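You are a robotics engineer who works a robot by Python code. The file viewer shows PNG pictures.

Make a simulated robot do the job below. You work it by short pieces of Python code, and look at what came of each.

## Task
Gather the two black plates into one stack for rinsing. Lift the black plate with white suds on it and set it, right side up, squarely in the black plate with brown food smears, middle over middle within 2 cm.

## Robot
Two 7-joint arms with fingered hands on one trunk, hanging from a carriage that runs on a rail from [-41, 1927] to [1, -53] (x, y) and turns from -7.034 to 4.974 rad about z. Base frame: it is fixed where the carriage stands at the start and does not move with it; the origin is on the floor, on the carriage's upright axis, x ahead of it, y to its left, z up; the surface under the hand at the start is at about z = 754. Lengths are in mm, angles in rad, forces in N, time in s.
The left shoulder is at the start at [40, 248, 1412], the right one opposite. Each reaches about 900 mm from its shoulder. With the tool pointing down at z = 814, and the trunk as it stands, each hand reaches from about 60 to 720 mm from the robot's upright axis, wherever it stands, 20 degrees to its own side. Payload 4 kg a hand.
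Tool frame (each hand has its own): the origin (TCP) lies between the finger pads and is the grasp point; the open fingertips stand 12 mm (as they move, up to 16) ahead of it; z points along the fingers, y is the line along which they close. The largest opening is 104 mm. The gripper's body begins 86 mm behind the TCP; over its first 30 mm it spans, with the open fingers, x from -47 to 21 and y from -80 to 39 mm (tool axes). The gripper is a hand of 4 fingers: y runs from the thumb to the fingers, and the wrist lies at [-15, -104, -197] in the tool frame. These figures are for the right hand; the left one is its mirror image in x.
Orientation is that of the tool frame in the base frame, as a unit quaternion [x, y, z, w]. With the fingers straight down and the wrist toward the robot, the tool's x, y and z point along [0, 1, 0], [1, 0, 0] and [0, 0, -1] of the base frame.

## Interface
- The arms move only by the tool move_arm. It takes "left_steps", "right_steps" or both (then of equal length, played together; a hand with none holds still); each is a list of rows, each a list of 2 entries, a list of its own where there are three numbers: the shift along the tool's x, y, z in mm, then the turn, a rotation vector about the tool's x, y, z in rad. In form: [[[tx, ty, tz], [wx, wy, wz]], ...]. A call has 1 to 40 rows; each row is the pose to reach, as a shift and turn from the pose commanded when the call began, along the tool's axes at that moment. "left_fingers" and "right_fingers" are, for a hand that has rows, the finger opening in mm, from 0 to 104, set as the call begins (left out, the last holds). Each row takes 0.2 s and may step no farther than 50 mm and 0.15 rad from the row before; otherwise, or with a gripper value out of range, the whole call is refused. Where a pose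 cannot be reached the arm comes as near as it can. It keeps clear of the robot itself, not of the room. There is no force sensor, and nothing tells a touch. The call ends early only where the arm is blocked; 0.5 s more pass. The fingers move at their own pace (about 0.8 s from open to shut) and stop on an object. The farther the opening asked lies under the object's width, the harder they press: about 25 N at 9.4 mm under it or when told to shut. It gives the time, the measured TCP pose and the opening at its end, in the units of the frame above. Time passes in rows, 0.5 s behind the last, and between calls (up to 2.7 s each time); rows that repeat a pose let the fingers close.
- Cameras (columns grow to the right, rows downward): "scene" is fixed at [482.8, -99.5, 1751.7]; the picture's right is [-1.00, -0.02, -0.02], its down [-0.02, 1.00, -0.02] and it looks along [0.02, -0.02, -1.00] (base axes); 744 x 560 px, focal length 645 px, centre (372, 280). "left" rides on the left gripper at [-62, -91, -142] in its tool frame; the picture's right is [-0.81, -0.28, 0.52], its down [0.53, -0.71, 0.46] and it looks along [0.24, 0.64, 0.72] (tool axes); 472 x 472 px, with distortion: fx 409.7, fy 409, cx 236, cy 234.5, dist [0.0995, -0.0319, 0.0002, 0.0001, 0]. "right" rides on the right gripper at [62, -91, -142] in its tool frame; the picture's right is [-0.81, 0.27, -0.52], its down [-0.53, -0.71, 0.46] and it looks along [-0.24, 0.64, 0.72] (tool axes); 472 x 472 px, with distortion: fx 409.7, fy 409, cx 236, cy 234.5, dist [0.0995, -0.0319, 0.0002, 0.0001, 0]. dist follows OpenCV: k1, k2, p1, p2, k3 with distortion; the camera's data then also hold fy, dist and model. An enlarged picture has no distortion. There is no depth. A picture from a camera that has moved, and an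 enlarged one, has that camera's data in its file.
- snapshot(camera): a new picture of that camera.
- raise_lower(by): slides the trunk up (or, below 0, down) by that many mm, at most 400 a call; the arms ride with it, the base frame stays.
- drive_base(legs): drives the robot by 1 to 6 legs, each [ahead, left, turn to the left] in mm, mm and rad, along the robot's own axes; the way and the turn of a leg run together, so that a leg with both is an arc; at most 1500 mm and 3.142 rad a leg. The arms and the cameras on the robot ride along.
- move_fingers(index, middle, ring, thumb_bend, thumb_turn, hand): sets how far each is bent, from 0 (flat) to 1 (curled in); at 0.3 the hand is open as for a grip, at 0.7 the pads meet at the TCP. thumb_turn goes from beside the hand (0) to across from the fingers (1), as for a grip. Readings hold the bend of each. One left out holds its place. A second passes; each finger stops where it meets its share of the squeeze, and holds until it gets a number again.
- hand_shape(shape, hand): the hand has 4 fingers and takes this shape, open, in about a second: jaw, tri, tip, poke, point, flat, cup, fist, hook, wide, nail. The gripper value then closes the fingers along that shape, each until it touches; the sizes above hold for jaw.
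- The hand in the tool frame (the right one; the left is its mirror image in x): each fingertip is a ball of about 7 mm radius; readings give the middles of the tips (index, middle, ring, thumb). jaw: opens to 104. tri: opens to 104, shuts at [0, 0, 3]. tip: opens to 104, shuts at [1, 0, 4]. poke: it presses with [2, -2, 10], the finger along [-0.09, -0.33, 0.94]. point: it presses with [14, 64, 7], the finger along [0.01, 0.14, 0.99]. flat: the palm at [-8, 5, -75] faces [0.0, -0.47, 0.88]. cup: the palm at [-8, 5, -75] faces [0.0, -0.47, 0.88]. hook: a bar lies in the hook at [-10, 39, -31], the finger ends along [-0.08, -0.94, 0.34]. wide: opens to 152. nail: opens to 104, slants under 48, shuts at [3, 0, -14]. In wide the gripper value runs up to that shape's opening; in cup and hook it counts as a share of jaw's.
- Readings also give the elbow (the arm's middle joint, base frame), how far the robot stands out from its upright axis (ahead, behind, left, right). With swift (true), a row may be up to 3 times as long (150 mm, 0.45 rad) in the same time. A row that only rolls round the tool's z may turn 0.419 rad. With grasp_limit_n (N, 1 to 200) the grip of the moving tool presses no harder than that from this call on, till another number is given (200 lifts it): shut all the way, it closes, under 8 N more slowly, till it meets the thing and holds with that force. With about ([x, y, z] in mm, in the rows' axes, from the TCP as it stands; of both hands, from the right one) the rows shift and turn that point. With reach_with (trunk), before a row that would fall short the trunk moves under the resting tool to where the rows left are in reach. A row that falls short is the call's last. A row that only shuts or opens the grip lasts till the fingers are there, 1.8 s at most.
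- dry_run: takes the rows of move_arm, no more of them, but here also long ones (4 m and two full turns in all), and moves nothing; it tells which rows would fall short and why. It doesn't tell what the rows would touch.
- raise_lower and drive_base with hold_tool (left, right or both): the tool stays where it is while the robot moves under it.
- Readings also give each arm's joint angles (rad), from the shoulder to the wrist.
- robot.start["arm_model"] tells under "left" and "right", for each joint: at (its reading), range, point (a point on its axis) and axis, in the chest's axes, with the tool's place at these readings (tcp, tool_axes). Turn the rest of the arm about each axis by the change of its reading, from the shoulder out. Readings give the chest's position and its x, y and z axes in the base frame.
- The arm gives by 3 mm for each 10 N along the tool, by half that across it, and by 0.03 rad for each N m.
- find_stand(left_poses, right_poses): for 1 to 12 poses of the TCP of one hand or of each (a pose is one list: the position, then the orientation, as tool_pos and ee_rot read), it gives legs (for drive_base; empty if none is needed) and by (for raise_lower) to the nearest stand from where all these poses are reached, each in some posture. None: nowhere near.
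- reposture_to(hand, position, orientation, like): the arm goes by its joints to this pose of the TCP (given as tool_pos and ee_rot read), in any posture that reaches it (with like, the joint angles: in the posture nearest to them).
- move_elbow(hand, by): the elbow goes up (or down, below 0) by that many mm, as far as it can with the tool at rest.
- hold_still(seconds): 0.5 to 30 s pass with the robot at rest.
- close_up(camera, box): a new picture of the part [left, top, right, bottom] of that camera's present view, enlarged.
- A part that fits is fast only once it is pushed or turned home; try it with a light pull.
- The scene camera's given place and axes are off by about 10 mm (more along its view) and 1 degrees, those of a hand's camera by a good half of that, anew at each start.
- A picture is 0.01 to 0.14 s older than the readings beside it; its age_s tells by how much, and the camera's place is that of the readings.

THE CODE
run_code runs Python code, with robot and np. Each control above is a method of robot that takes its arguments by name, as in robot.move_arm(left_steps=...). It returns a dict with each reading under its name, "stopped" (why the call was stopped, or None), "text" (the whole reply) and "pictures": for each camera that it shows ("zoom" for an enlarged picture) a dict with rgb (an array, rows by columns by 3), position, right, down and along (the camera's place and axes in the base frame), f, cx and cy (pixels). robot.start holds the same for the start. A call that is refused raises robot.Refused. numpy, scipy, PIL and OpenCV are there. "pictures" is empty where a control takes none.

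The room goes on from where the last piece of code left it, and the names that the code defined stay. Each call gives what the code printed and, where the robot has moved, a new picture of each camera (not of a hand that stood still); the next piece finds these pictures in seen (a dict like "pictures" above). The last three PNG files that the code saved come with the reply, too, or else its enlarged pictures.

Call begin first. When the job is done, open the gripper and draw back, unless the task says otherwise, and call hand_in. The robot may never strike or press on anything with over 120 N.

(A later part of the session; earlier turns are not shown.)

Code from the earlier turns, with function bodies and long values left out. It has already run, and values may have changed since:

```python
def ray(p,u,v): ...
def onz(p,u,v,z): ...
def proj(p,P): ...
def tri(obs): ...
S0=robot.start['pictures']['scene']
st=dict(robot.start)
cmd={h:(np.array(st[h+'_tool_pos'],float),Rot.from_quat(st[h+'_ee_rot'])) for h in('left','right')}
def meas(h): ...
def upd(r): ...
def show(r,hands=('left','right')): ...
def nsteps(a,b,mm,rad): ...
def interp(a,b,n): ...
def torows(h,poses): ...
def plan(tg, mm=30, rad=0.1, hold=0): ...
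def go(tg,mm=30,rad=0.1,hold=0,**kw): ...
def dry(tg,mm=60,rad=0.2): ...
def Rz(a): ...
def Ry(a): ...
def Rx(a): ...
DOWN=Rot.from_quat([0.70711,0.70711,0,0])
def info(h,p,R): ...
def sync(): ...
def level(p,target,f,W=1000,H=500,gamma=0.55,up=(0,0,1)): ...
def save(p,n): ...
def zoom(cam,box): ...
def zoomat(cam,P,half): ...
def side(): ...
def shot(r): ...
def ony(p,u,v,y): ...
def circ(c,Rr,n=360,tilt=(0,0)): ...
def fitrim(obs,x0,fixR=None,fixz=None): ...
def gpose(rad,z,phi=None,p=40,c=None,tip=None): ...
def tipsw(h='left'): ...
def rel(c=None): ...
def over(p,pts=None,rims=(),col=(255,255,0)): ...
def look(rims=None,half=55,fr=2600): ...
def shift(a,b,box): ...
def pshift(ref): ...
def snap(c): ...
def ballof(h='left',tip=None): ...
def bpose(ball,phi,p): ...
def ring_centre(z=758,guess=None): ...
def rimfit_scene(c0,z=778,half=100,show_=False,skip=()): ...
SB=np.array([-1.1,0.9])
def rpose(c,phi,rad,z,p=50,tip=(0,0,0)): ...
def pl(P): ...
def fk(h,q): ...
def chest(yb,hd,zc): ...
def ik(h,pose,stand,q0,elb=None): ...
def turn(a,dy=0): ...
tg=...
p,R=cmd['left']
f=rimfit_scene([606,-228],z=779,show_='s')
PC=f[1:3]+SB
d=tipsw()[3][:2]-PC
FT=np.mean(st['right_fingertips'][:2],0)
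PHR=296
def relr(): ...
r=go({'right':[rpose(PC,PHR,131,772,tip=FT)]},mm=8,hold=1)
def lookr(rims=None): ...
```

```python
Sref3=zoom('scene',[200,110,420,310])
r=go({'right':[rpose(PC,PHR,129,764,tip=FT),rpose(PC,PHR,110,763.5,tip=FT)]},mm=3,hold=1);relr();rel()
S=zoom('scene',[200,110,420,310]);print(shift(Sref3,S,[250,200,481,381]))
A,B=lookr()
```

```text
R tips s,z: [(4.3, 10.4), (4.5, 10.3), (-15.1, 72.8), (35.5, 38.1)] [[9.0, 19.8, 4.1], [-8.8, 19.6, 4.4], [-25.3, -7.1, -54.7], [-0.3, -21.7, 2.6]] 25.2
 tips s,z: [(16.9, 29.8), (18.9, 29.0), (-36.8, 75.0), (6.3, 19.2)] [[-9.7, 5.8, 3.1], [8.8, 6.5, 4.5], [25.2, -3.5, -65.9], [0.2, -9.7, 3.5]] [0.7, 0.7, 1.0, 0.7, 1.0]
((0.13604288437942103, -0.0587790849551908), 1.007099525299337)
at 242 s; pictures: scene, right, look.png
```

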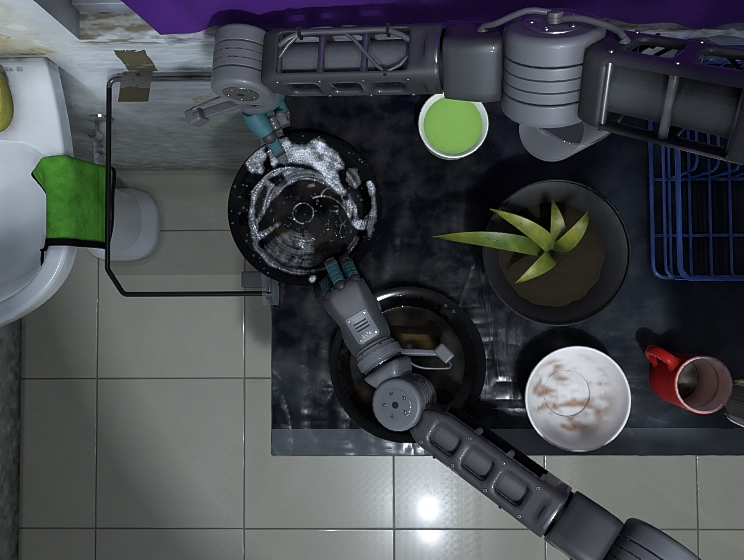

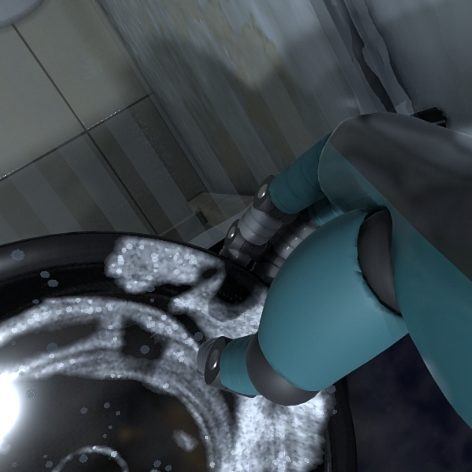

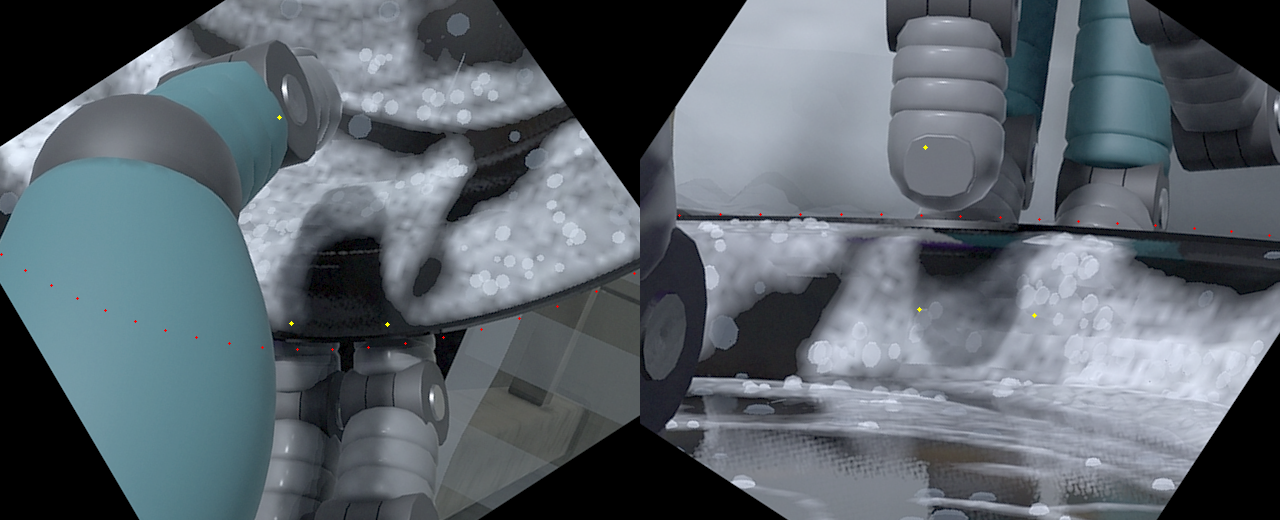

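```python
outr=np.array([np.cos(np.radians(PHR)),np.sin(np.radians(PHR)),0])
r=go({'right':[cmd['right']]},hold=1,right_fingers=16,grasp_limit_n=12); relr()
p,R=cmd['right']
r=go({'right':[(p+outr*4.5-[0,0,2],R)]},mm=2); relr()
r=go({'right':[cmd['right']]},hold=3,right_fingers=0); relr(); rel()
S=zoom('scene',[200,110,420,310]);print(shift(Sref3,S,[250,200,481,381]))
A,B=lookr()
```

```text
R tips s,z: [(7.4, 12.9), (7.2, 13.7), (-15.5, 73.7), (31.6, 33.7)] [[9.2, 15.6, 4.1], [-8.2, 15.2, 3.5], [-24.3, -7.4, -55.8], [-0.6, -16.1, 3.5]] 16.2
 R tips s,z: [(3.7, 12.3), (4.0, 12.2), (-19.2, 72.3), (27.8, 32.3)] [[8.6, 15.1, 3.5], [-8.6, 14.8, 3.9], [-24.3, -7.4, -55.8], [-0.6, -16.1, 3.5]] 16.5
 R tips s,z: [(8.8, 17.1), (9.5, 15.6), (-24.9, 77.0), (19.0, 26.8)] [[7.8, 7.9, 2.6], [-9.3, 8.1, 4.5], [-24.4, -6.3, -63.5], [0.5, -6.0, 1.6]] 2.2
 tips s,z: [(17.5, 28.9), (18.8, 29.0), (-36.9, 74.9), (6.1, 19.1)] [[-8.0, 5.7, 4.0], [8.8, 6.5, 4.5], [25.2, -3.5, -65.9], [0.2, -9.7, 3.5]] [0.7, 0.7, 1.0, 0.69, 1.0]
((-0.06965046467004754, 0.08281643587926624), 0.9870526413122813)
at 246 s; pictures: scene, right, look.png
```

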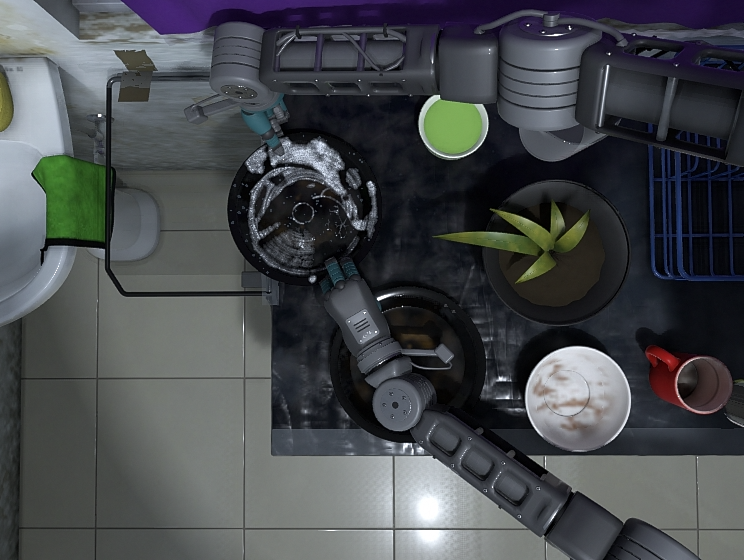

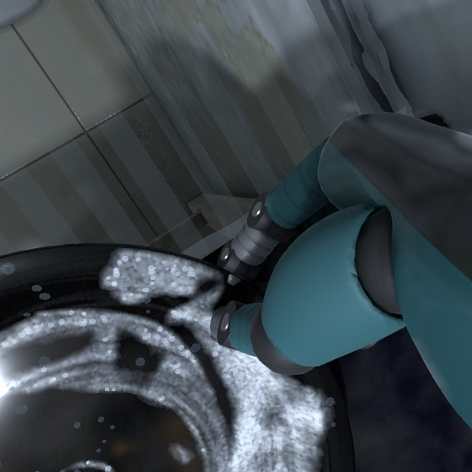

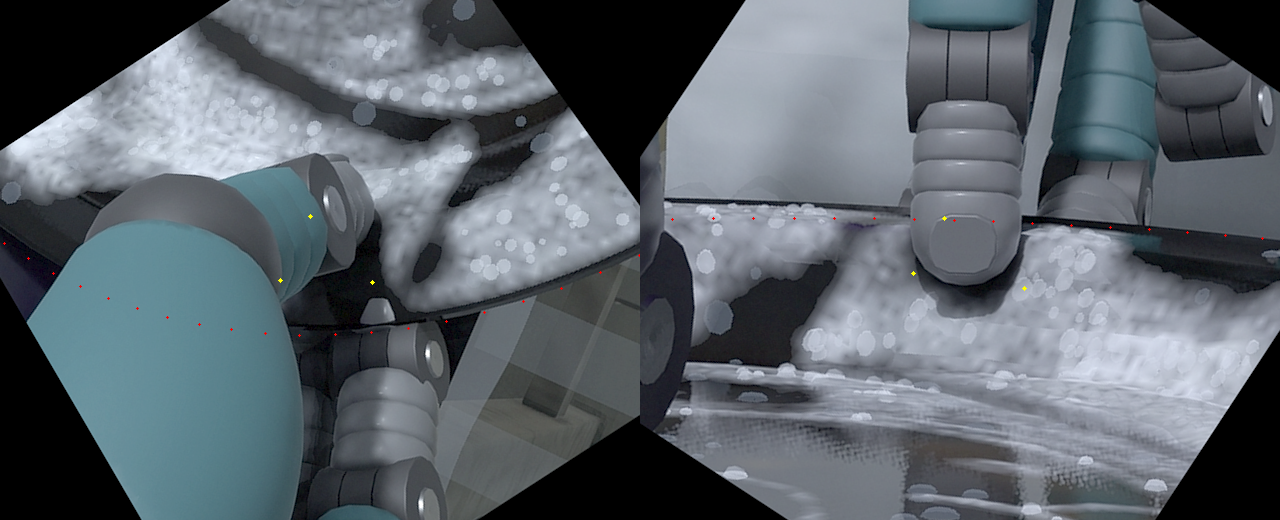

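```python
def both(d,mm=4,hold=1,**kw):
    d=np.array(d,float)
    return go({h:[(cmd[h][0]+d,cmd[h][1])] for h in cmd},mm=mm,hold=hold,**kw)
La=zoom('left',[200,130,472,402]);Ra=zoom('right',[0,170,302,472])
r=both([0,0,20],mm=2.5);rel();relr()
Lb=zoom('left',[200,130,472,402]);Rb=zoom('right',[0,170,302,472])
g=lambda p:(255*(p['rgb']/255.)**0.6).astype(np.uint8)
save(np.vstack([np.hstack([g(La),g(Lb)]),np.hstack([g(Ra),g(Rb)])]),'cmp')
```

```text
tips s,z: [(17.5, 47.8), (18.1, 48.8), (-36.0, 93.6), (7.1, 37.8)] [[-8.5, 5.1, 3.3], [9.0, 6.1, 2.6], [25.2, -3.5, -65.9], [0.2, -9.7, 3.5]] [0.7, 0.7, 1.0, 0.69, 1.0]
 R tips s,z: [(10.9, 36.9), (11.6, 38.0), (-27.0, 98.2), (19.4, 46.0)] [[7.5, 7.7, 4.0], [-9.2, 6.3, 3.8], [-24.8, -4.1, -66.0], [0.2, -4.5, 2.3]] 0.5
at 249 s; pictures: scene, right, left, cmp.png
```

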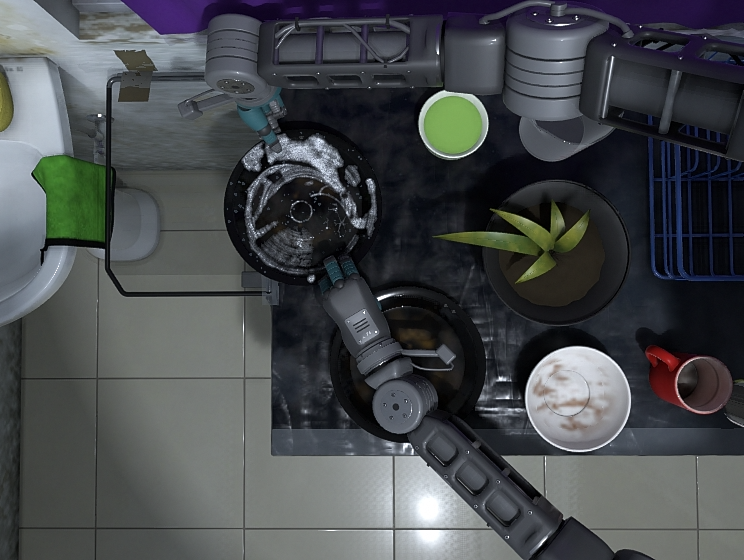

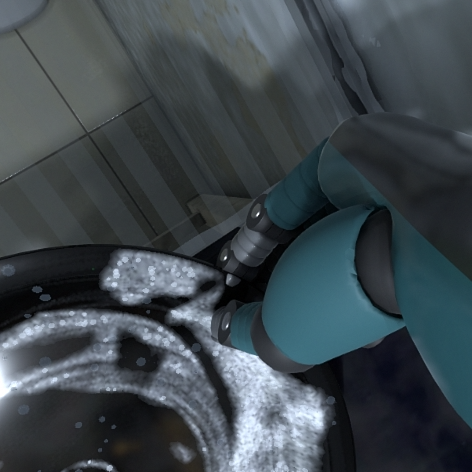

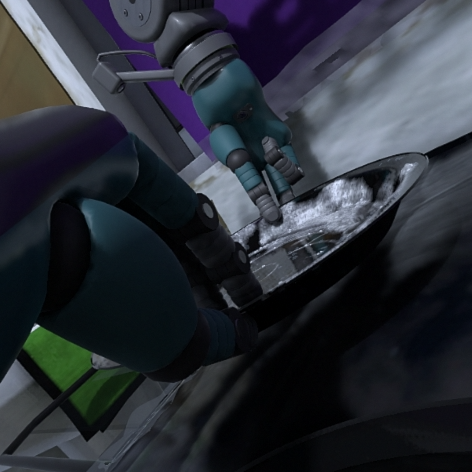

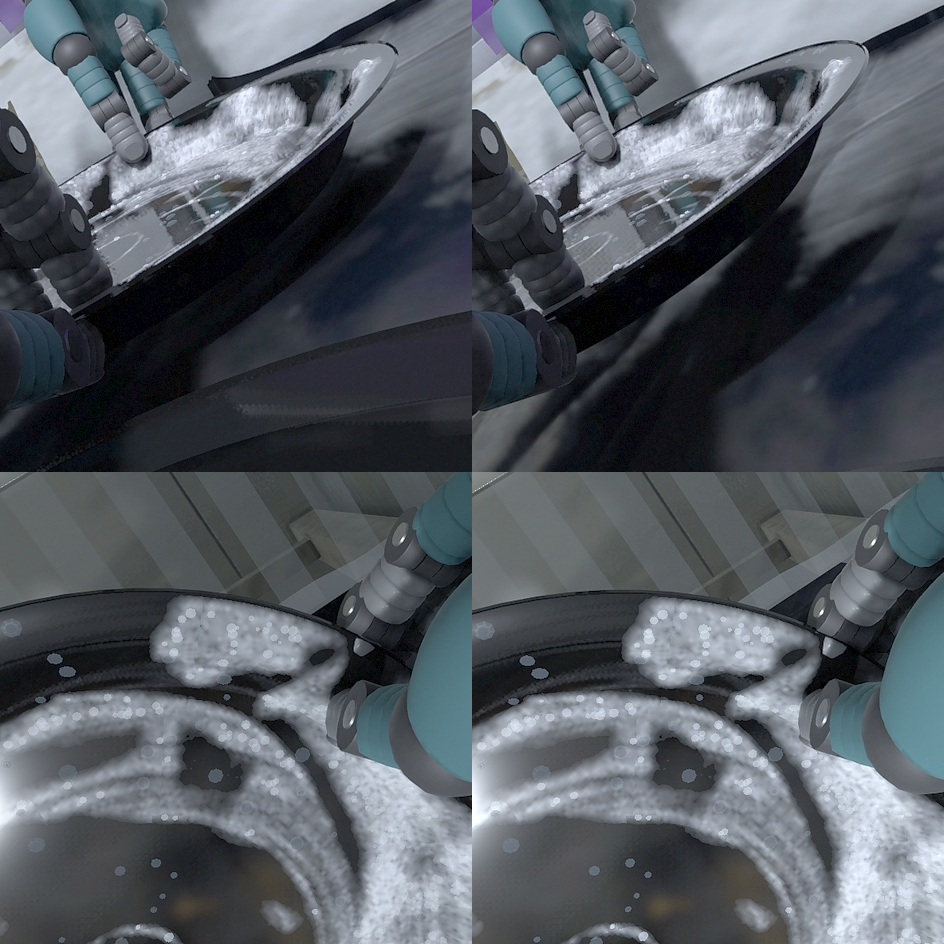

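```python
def path(ds): return {h:[(cmd[h][0]+np.array(d,float),cmd[h][1]) for d in ds] for h in cmd}
r=dry(path([[0,0,22],[-40,125,22],[-161,232,22],[-161,232,-10]]))
if 'short' not in r['text']:
    r=go(path([[0,0,22]]),mm=4); r=go(path([[-40,125,0]]),mm=7,hold=1); show(r)
    Lc=zoom('left',[200,130,472,402]);Rc=zoom('right',[0,170,302,472])
    save(np.vstack([np.hstack([g(Lb),g(Lc)]),np.hstack([g(Rb),g(Rc)])]),'cmp')
```

```text
every row is in reach
left fingertips at the last pose, as now bent (base frame): [[383.0, 85.0, 792.0], [399.0, 93.0, 792.0], [385.0, 147.0, 837.0], [385.0, 98.0, 782.0]]
right fingertips at the last pose, as now bent (base frame): [[497.0, -87.0, 780.0], [482.0, -94.0, 781.0], [484.0, -134.0, 841.0], [486.0, -83.0, 790.0]]
t 254.8 stopped None base [-0.1, 37.4, 0.144] chest [-0.3, 37.2, 1266.9]
left [509.8, -13.2, 822.7] [0.9, 0.257, 0.091, 0.341] w 1.4 bend [0.7, 0.7, 1.0, 0.69, 1.0] 
   q [0.562, 0.358, -1.196, 1.372, 2.375, -0.223, -1.745] elbow [163.4, 399.5, 1008.5] 
   tips [[-8.9, 4.8, 4.6], [9.0, 6.1, 2.6], [25.2, -3.5, -65.9], [0.2, -9.7, 3.5]]
right [609.3, -196.1, 821.1] [0.916, 0.21, -0.077, -0.332] w 0.8 bend [0.7, 0.7, 1.0, 0.71, 1.0] 
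   q [0.597, 0.578, -0.492, 1.222, 0.777, -1.607, 1.454] elbow [276.2, -339.4, 1051.5] 
   tips [[7.9, 7.4, 4.0], [-10.1, 5.8, 2.5], [-24.8, -4.1, -66.0], [0.2, -5.7, 2.1]]
at 255 s; pictures: scene, right, left, cmp.png
```

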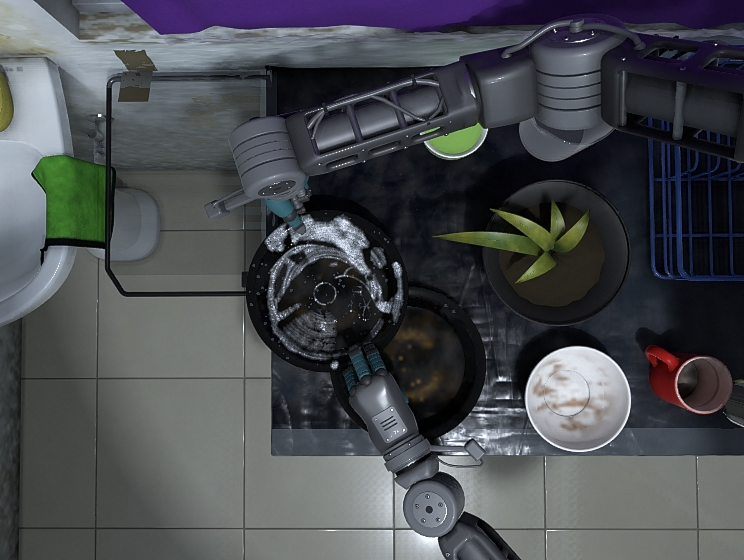

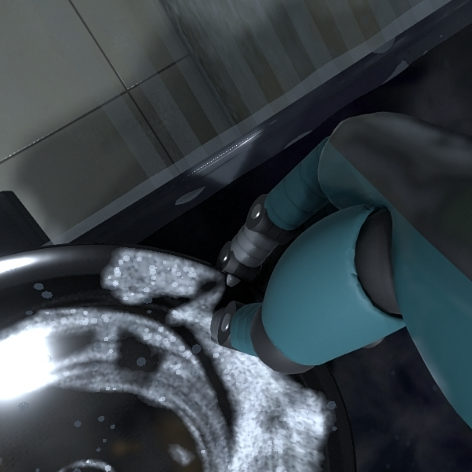

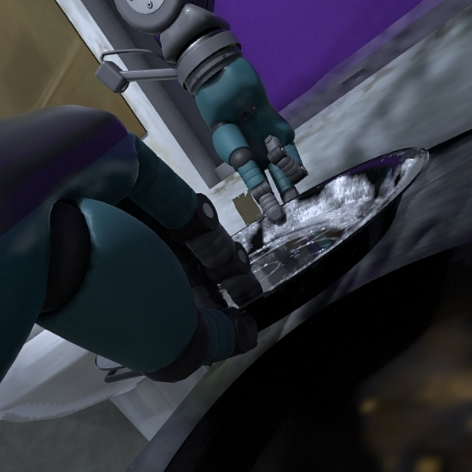

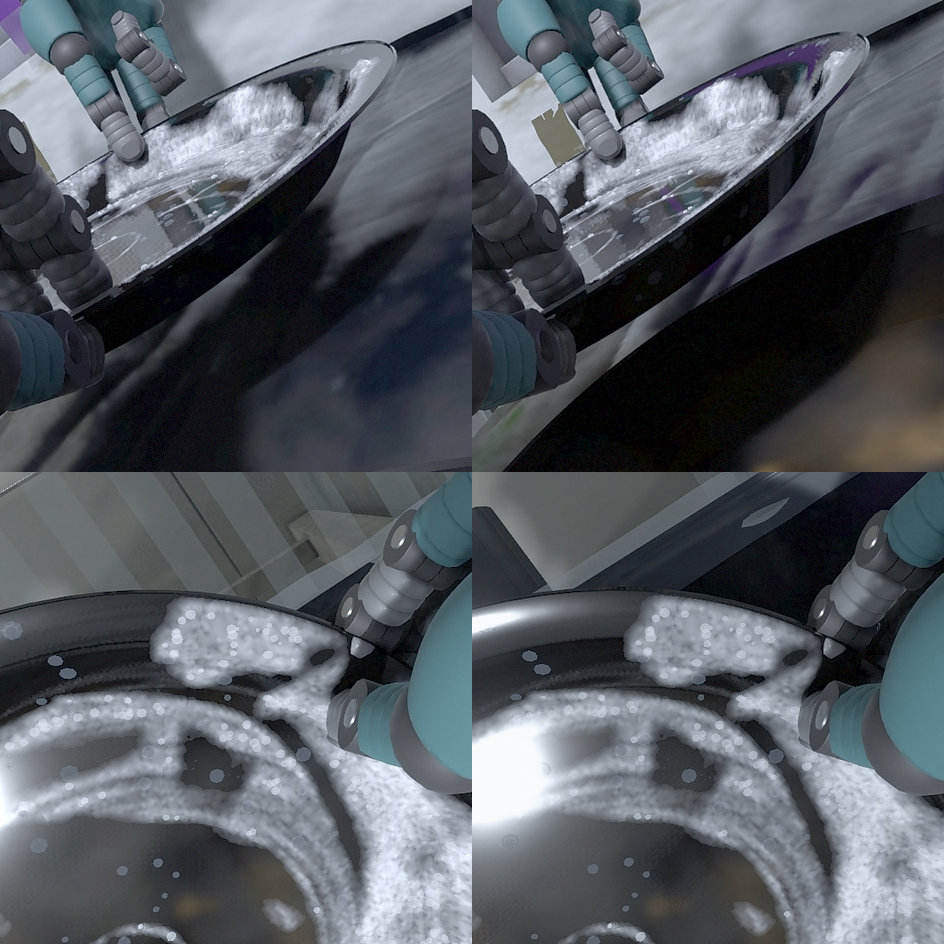

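```python
f0=rimfit_scene([446,5],z=778,skip=[(100,160),(270,30)]);print('smear',f0)
f=rimfit_scene([567,-102],z=824);print('held',f)
d=f0[1:3]-f[1:3];print(d)
r=go(path([[d[0]/2,d[1]/2,0]]),mm=7);print(r['right_elbow'],r['left_elbow'])
r=go(path([[d[0]/2,d[1]/2,0]]),mm=7,hold=1);show(r)
f=rimfit_scene(f0[1:3],z=824,show_='s');print('held',f)
```

```text
smear [  1.09 445.7    5.6  117.  ]
held [   1.078  566.3   -103.4    117.5  ]
[-120.6  109. ]
[241.8, -350.8, 1029.8] [109.6, 459.4, 1011.7]
t 260.5 stopped None base [-0.1, 37.4, 0.144] chest [0.3, 38.4, 1266.9]
left [387.6, 94.9, 822.0] [0.9, 0.257, 0.093, 0.341] w 1.8 bend [0.7, 0.71, 1.0, 0.68, 1.0] 
   q [0.215, 0.754, -1.016, 1.81, 2.428, -0.253, -1.888] elbow [44.0, 502.3, 1022.7] 
   tips [[-8.5, 5.3, 3.9], [8.3, 5.5, 2.9], [25.2, -3.5, -65.9], [0.2, -9.7, 3.5]]
right [486.7, -86.5, 818.8] [0.916, 0.21, -0.076, -0.333] w 1.0 bend [0.7, 0.7, 1.0, 0.71, 1.0] 
   q [0.335, 0.576, -0.548, 1.742, 0.712, -1.707, 1.831] elbow [215.2, -348.5, 1009.0] 
   tips [[8.8, 6.9, 3.4], [-10.0, 7.1, 3.5], [-24.8, -4.1, -66.0], [0.2, -5.7, 2.1]]
held [  1.099 443.7     5.6   117.5  ]
at 261 s; pictures: scene, right, left, s.png
```

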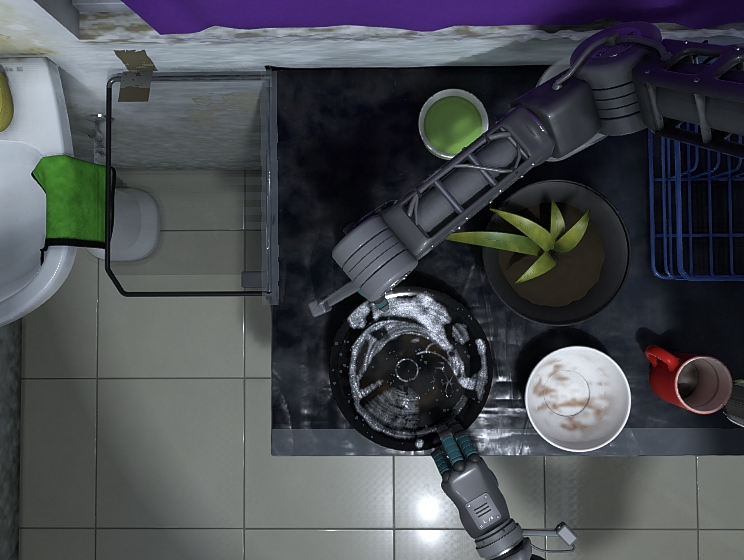

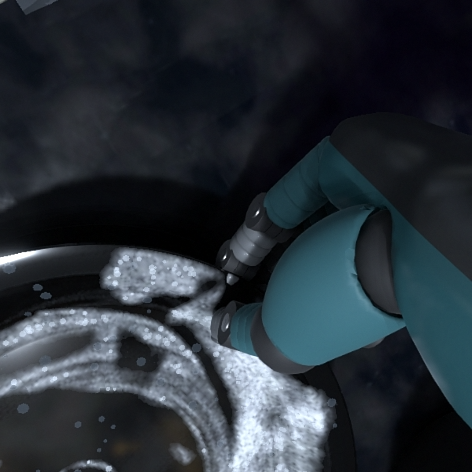

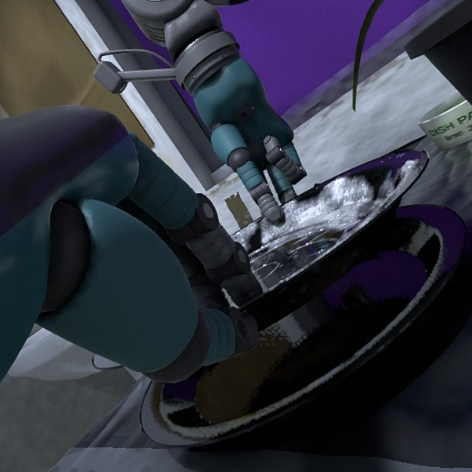

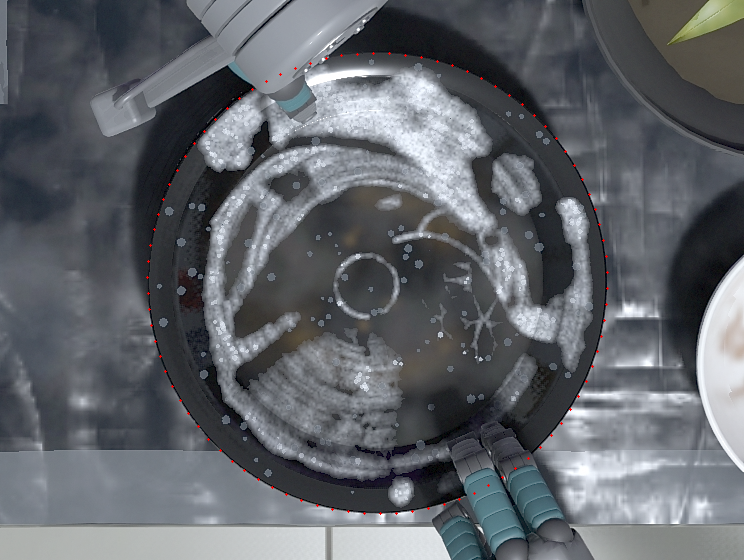

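```python
PC=f0[1:3]+SB
r=both([2,0,0],mm=2,hold=0)
r=both([0,0,-22],mm=3);rel();relr();print(r['right_elbow'])
f=rimfit_scene(f0[1:3],z=802);print('held',f)
def lookl():
    T=tipsw();c=T[3]
    zl=zoom('left',[90,130,472,472]);B=level(zl,[PC[0],PC[1],790],750,1100,560,0.5)
    save(over(B,np.vstack([T,tipsw('right')]),[circ([*PC,778],117,90)]),'l');return B
B=lookl()
```

```text
tips s,z: [(20.6, 47.8), (19.1, 47.7), (-34.8, 93.6), (7.8, 39.4)] [[-8.6, 6.2, 4.1], [9.4, 5.2, 3.1], [25.2, -3.5, -65.9], [-0.8, -9.2, 1.6]] [0.7, 0.7, 1.0, 0.69, 1.0]
 R tips s,z: [(9.1, 35.6), (10.9, 37.0), (-27.4, 96.1), (19.0, 44.8)] [[8.6, 7.3, 3.2], [-9.1, 5.5, 3.0], [-24.8, -4.1, -66.0], [0.2, -5.7, 2.1]] 0.9
[214.8, -339.3, 1008.3]
held [  1.087 447.7     6.9   117.5  ]
at 263 s; pictures: scene, right, left, l.png
```

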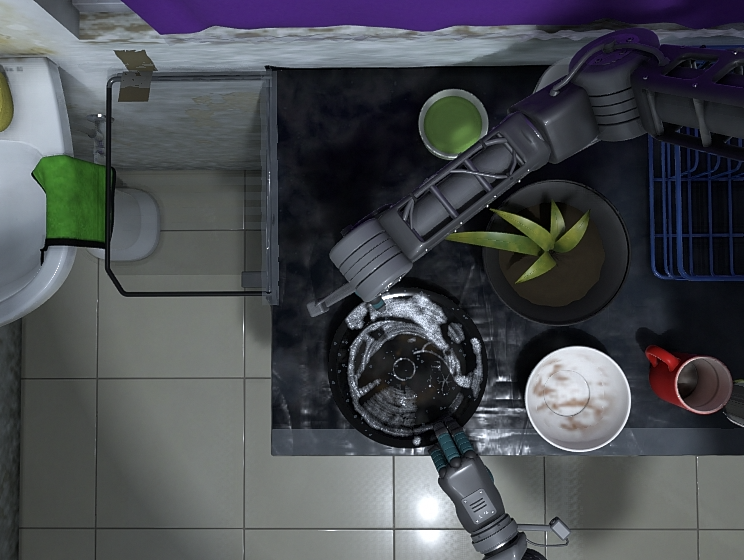

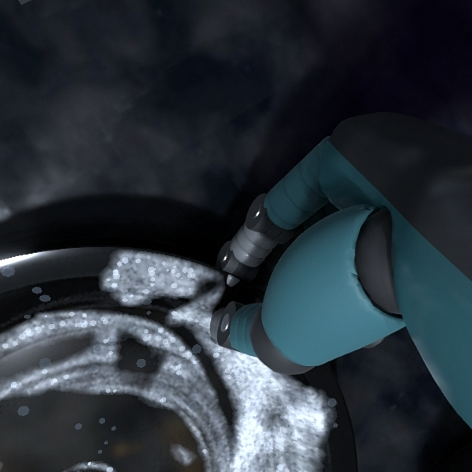

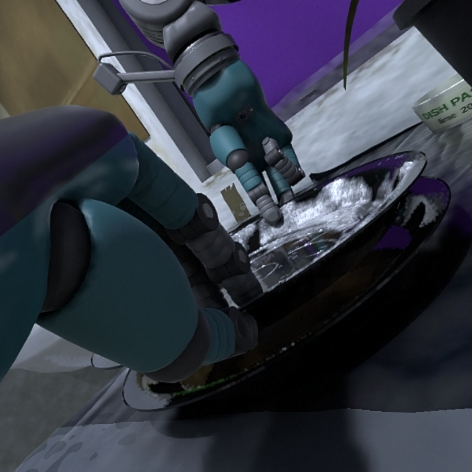

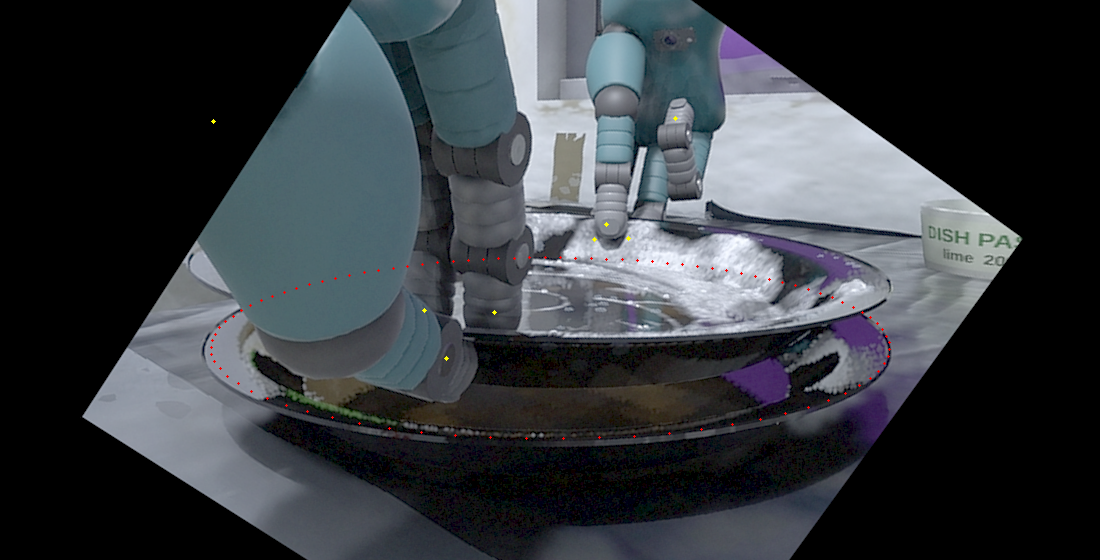

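```python
r=go({'left':[(cmd['left'][0]+[-1.5,-1,-6.5],cmd['left'][1])],'right':[(cmd['right'][0]+[-1.5,-1,-4.5],cmd['right'][1])]},mm=1.5,hold=1);rel();relr()
r=upd(robot.move_fingers(hand='right',thumb_bend=0.5));relr();rel()
B=lookl()
```

```text
tips s,z: [(19.4, 41.8), (18.1, 41.7), (-35.7, 87.6), (8.1, 32.2)] [[-8.6, 6.2, 4.1], [9.4, 5.2, 3.1], [25.2, -3.5, -65.9], [0.1, -8.9, 3.5]] [0.7, 0.7, 1.0, 0.69, 1.0]
 R tips s,z: [(8.9, 33.0), (10.2, 34.3), (-28.3, 93.4), (18.6, 42.1)] [[8.6, 7.3, 3.2], [-9.1, 5.5, 3.0], [-24.8, -4.1, -66.0], [0.2, -5.7, 2.1]] 0.9
 R tips s,z: [(8.9, 32.4), (10.1, 33.8), (-28.5, 92.9), (40.4, 58.6)] [[8.6, 7.3, 3.2], [-9.1, 5.5, 3.0], [-24.8, -4.1, -66.0], [-3.6, -33.4, 3.2]] 26.6
 tips s,z: [(19.1, 41.8), (17.9, 41.7), (-35.8, 87.6), (6.9, 33.7)] [[-8.6, 6.2, 4.1], [9.4, 5.2, 3.1], [25.2, -3.5, -65.9], [0.7, -8.7, 1.7]] [0.7, 0.7, 1.0, 0.68, 1.0]
at 266 s; pictures: scene, right, left, l.png
```

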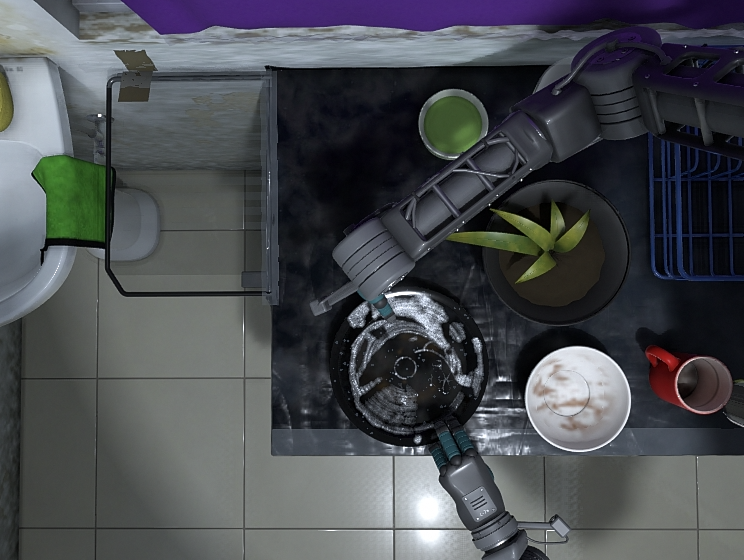

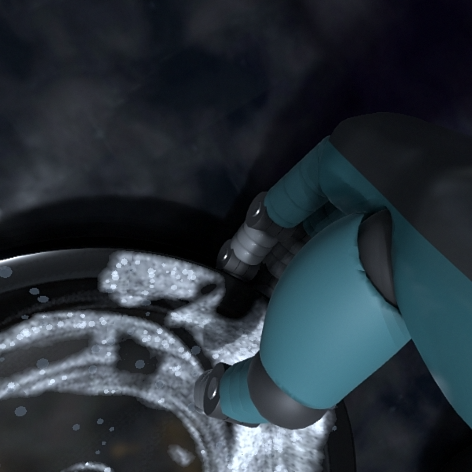

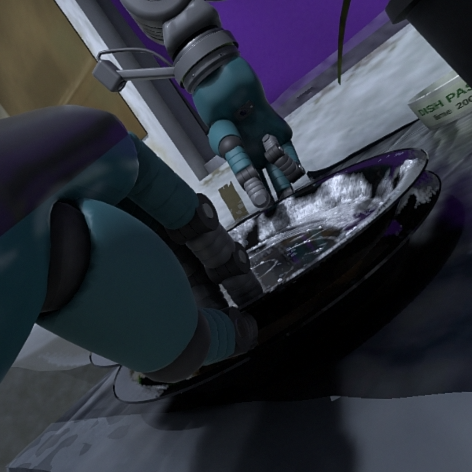

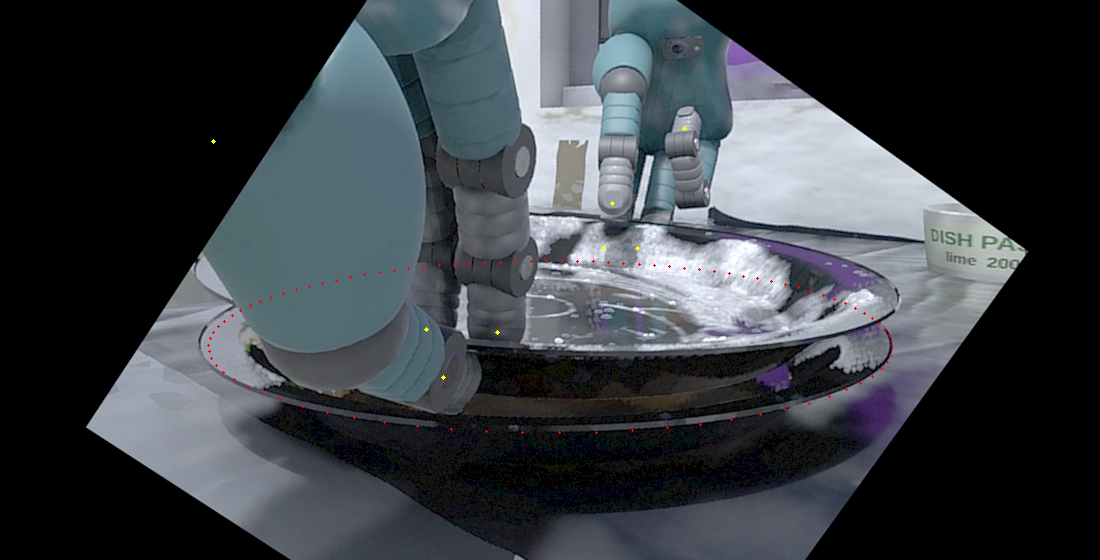

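```python
p,R=cmd['right']
r=go({'right':[(p+outr*11-[0,0,1.5],R),(p+outr*16-[0,0,4],R),(p+outr*20-[0,0,8],R),(p+outr*27-[0,0,9],R)]},mm=1.1,hold=1);relr();rel()
B=lookl()
f=rimfit_scene(f0[1:3],z=788);print('top',f)
```

```text
R tips s,z: [(-17.8, 22.9), (-15.7, 24.4), (-54.4, 83.3), (14.0, 49.0)] [[8.6, 7.4, 3.0], [-8.7, 5.1, 3.1], [-24.8, -4.1, -66.0], [-3.6, -33.4, 3.2]] 26.6
 tips s,z: [(19.2, 41.6), (18.8, 42.1), (-35.9, 87.4), (8.4, 32.5)] [[-8.6, 6.2, 4.1], [8.2, 6.2, 3.2], [25.2, -3.5, -65.9], [-0.1, -8.2, 3.5]] [0.7, 0.7, 1.0, 0.69, 1.0]
top [  1.114 444.3     5.3   117.5  ]
at 272 s; pictures: scene, right, l.png
```

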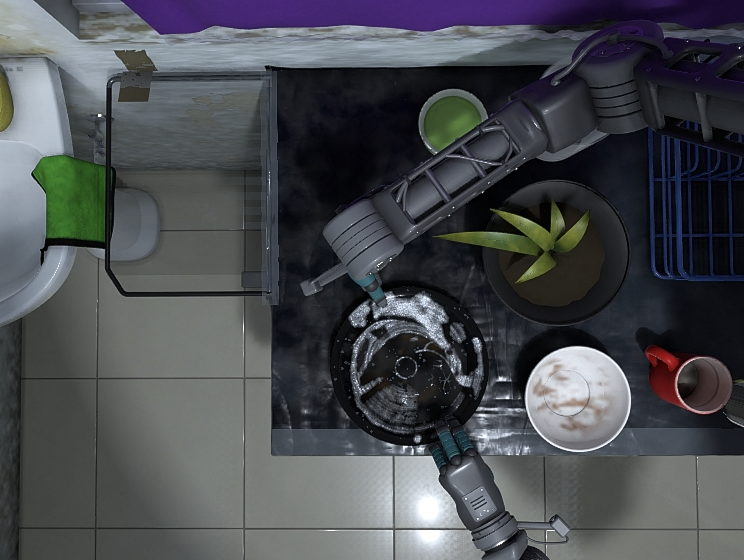

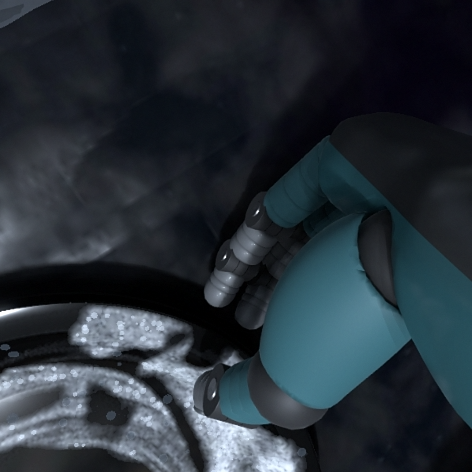

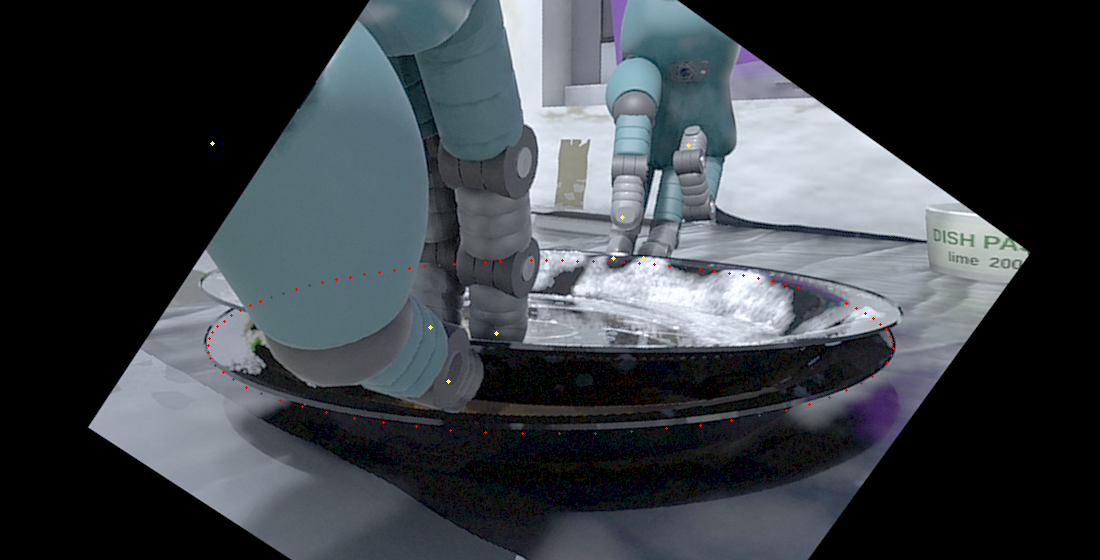

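```python
r=upd(robot.move_fingers(hand='left',index=0.5,middle=0.5));rel()
outl=np.array([np.cos(np.radians(121.5)),np.sin(np.radians(121.5)),0])
p,R=cmd['left']
r=go({'left':[(p+outl*9-[0,0,2],R),(p+outl*14-[0,0,4.5],R),(p+outl*18-[0,0,8.5],R),(p+outl*27-[0,0,9.5],R)]},mm=1.0,hold=1);rel()
B=lookl()
f=rimfit_scene(f0[1:3],z=782,show_='s');print('top',f)
```

```text
tips s,z: [(27.9, 49.2), (28.0, 51.7), (-35.7, 87.7), (8.2, 32.5)] [[-10.3, 18.1, 4.3], [5.8, 19.5, 2.0], [25.2, -3.5, -65.9], [-0.1, -8.2, 3.5]] [0.62, 0.61, 1.0, 0.69, 1.0]
 tips s,z: [(14.4, 48.7), (14.1, 48.2), (-60.4, 77.0), (-16.7, 21.8)] [[-5.8, 33.1, 3.8], [11.1, 32.8, 4.0], [25.2, -3.5, -65.9], [-0.1, -8.2, 3.5]] [0.5, 0.5, 1.0, 0.69, 1.0]
top [  1.133 444.7     6.2   117.5  ]
at 280 s; pictures: scene, left, l.png, s.png
```

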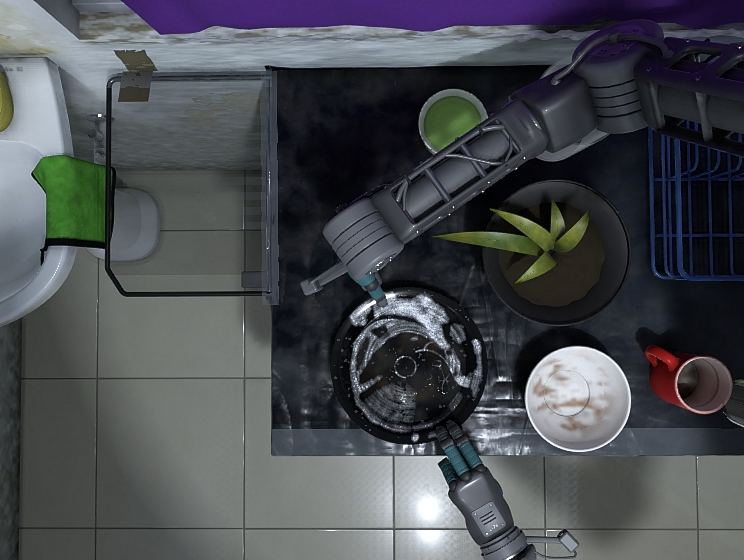

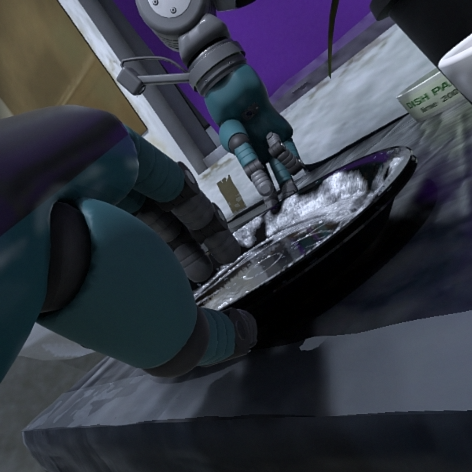

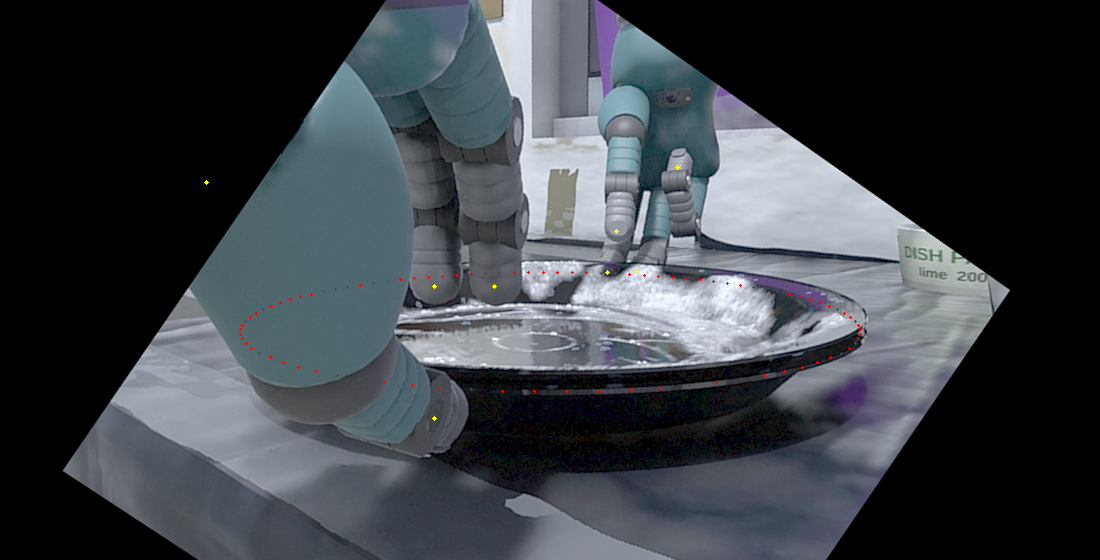

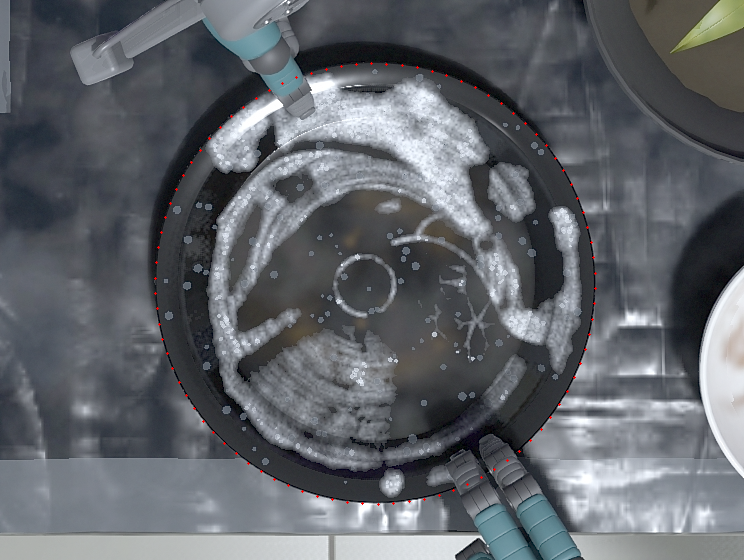

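```python
pl_,Rl=cmd['left'];pr_,Rr=cmd['right']
r=go({'left':[(pl_+outl*20+[0,0,5],Rl),(pl_+outl*90+[40,0,5],Rl)],'right':[(pr_+outr*12+[0,0,30],Rr),(pr_+[90,-30,150],Rr)]},mm=12,hold=1)
r=go({'left':[cmd['left']],'right':[cmd['right']]},hold=4,left_fingers=104,right_fingers=104);show(r)
zl=zoomat('left',[PC[0],PC[1],775],130);B=level(zl,[PC[0],PC[1],775],1100,1100,450,0.5)
save(over(B,None,[circ([*PC,778],117,60)]),'l')
f=rimfit_scene(f0[1:3],z=783,show_='s');print('top',f,'smear at start',f0)
```

```text
t 289.9 stopped None base [-0.1, 37.4, 0.144] chest [0.6, 38.3, 1266.6]
left [367.5, 194.0, 789.1] [0.901, 0.257, 0.092, 0.338] w 104.0 bend [0.3, 0.3, 0.95, 0.33, 0.97] 
   q [-0.042, 0.806, -0.688, 1.717, 2.436, -0.55, -1.981] elbow [-14.2, 509.2, 1028.9] 
   tips [[-8.6, 59.0, 3.1], [9.0, 58.9, 4.6], [24.6, -6.7, -55.5], [0.1, -59.9, 2.4]]
right [590.8, -141.5, 933.5] [0.916, 0.211, -0.077, -0.332] w 99.0 bend [0.3, 0.3, 0.95, 0.34, 0.98] 
   q [0.668, 0.583, -0.48, 1.504, 0.833, -1.88, 1.656] elbow [291.4, -337.2, 1064.3] 
   tips [[9.3, 57.8, 2.9], [-8.6, 58.6, 3.5], [-25.0, -7.1, -55.5], [0.5, -60.0, 0.5]]
top [  1.19 444.7    6.2  117.5 ] smear at start [  1.09 445.7    5.6  117.  ]
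at 290 s; pictures: scene, right, left, l.png, s.png
```

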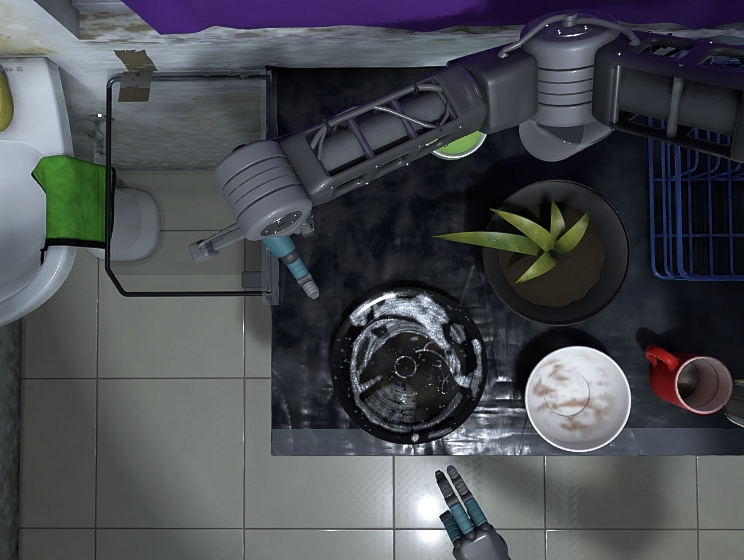

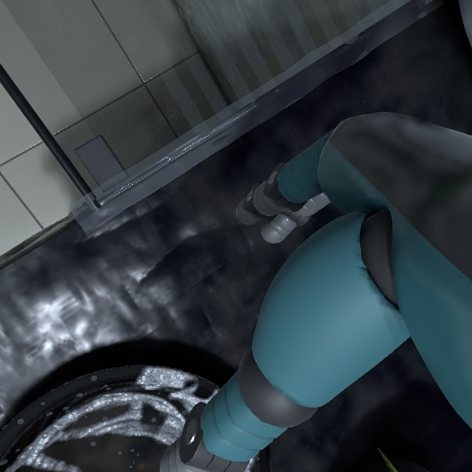

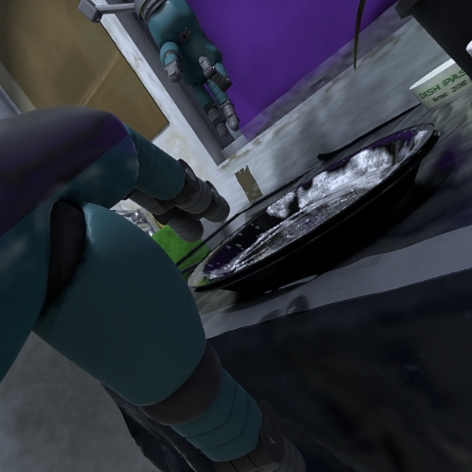

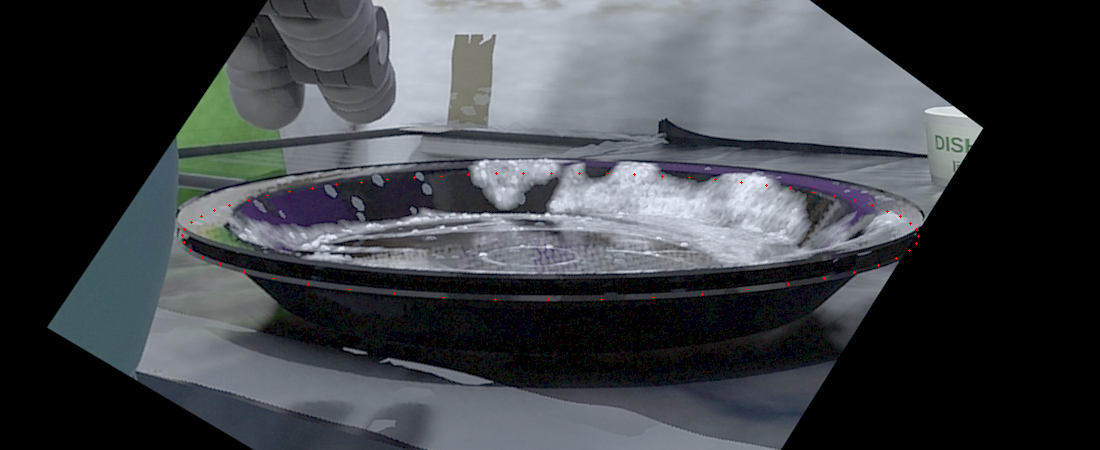

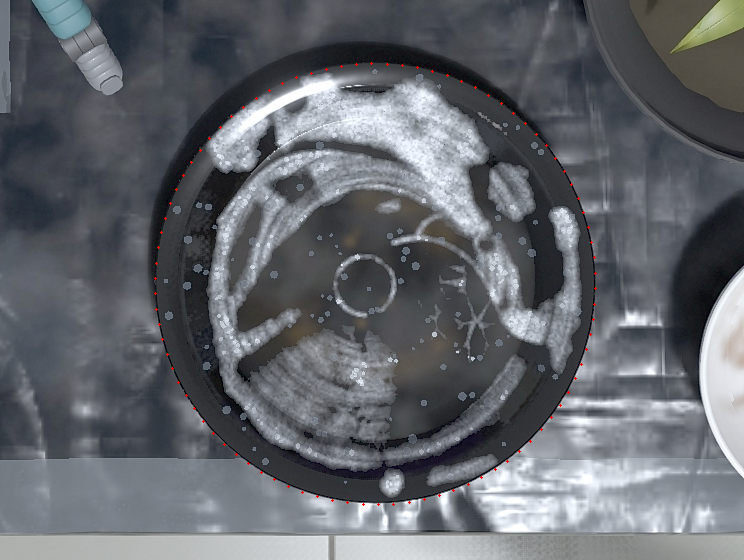

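```python
tg={'left':[(cmd['left'][0]+[30,50,170],cmd['left'][1])],'right':[([600,-215,1040],Rz(-35)*Ry(5)*DOWN)]}
r=dry(tg)
if 'short' not in r['text']:
    r=go(tg,mm=20,rad=0.08,hold=1);show(r)
    r=upd(robot.raise_lower(by=120));sync()
r=upd(robot.hold_still(seconds=2))
S9=snap('scene')
save(np.hstack([S0['rgb'],S9['rgb']]),'cmp')
print(rimfit_scene(f0[1:3],z=783))
```

```text
every row is in reach
left fingertips at the last pose, as now bent (base frame): [[415.0, 201.0, 996.0], [430.0, 210.0, 995.0], [397.0, 294.0, 997.0], [374.0, 282.0, 919.0]]
right fingertips at the last pose, as now bent (base frame): [[652.0, -242.0, 1033.0], [641.0, -257.0, 1032.0], [583.0, -236.0, 1096.0], [550.0, -182.0, 1045.0]]
t 292.6 stopped None base [-0.1, 37.4, 0.144] chest [0.6, 38.3, 1267.1]
left [399.3, 245.3, 961.0] [0.901, 0.257, 0.092, 0.338] w 104.0 bend [0.3, 0.3, 0.95, 0.33, 0.97] 
   q [0.054, 1.155, -0.543, 2.056, 2.454, -0.485, -1.574] elbow [-6.3, 580.6, 1120.9] 
   tips [[-8.6, 59.0, 3.1], [9.0, 58.9, 4.6], [24.6, -6.7, -55.5], [0.1, -59.9, 2.4]]
right [600.0, -217.4, 1042.6] [0.885, 0.463, -0.019, -0.04] w 99.0 bend [0.3, 0.3, 0.95, 0.34, 0.98] 
   q [0.812, 0.895, -0.682, 1.892, 0.628, -1.822, 1.3] elbow [282.8, -413.5, 1133.2] 
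   tips [[9.3, 57.8, 2.9], [-9.1, 58.6, 4.6], [-25.0, -7.1, -55.5], [0.5, -60.0, 0.5]]
[  1.187 444.7     5.9   117.5  ]
at 297 s; pictures: scene, right, left, cmp.png
```

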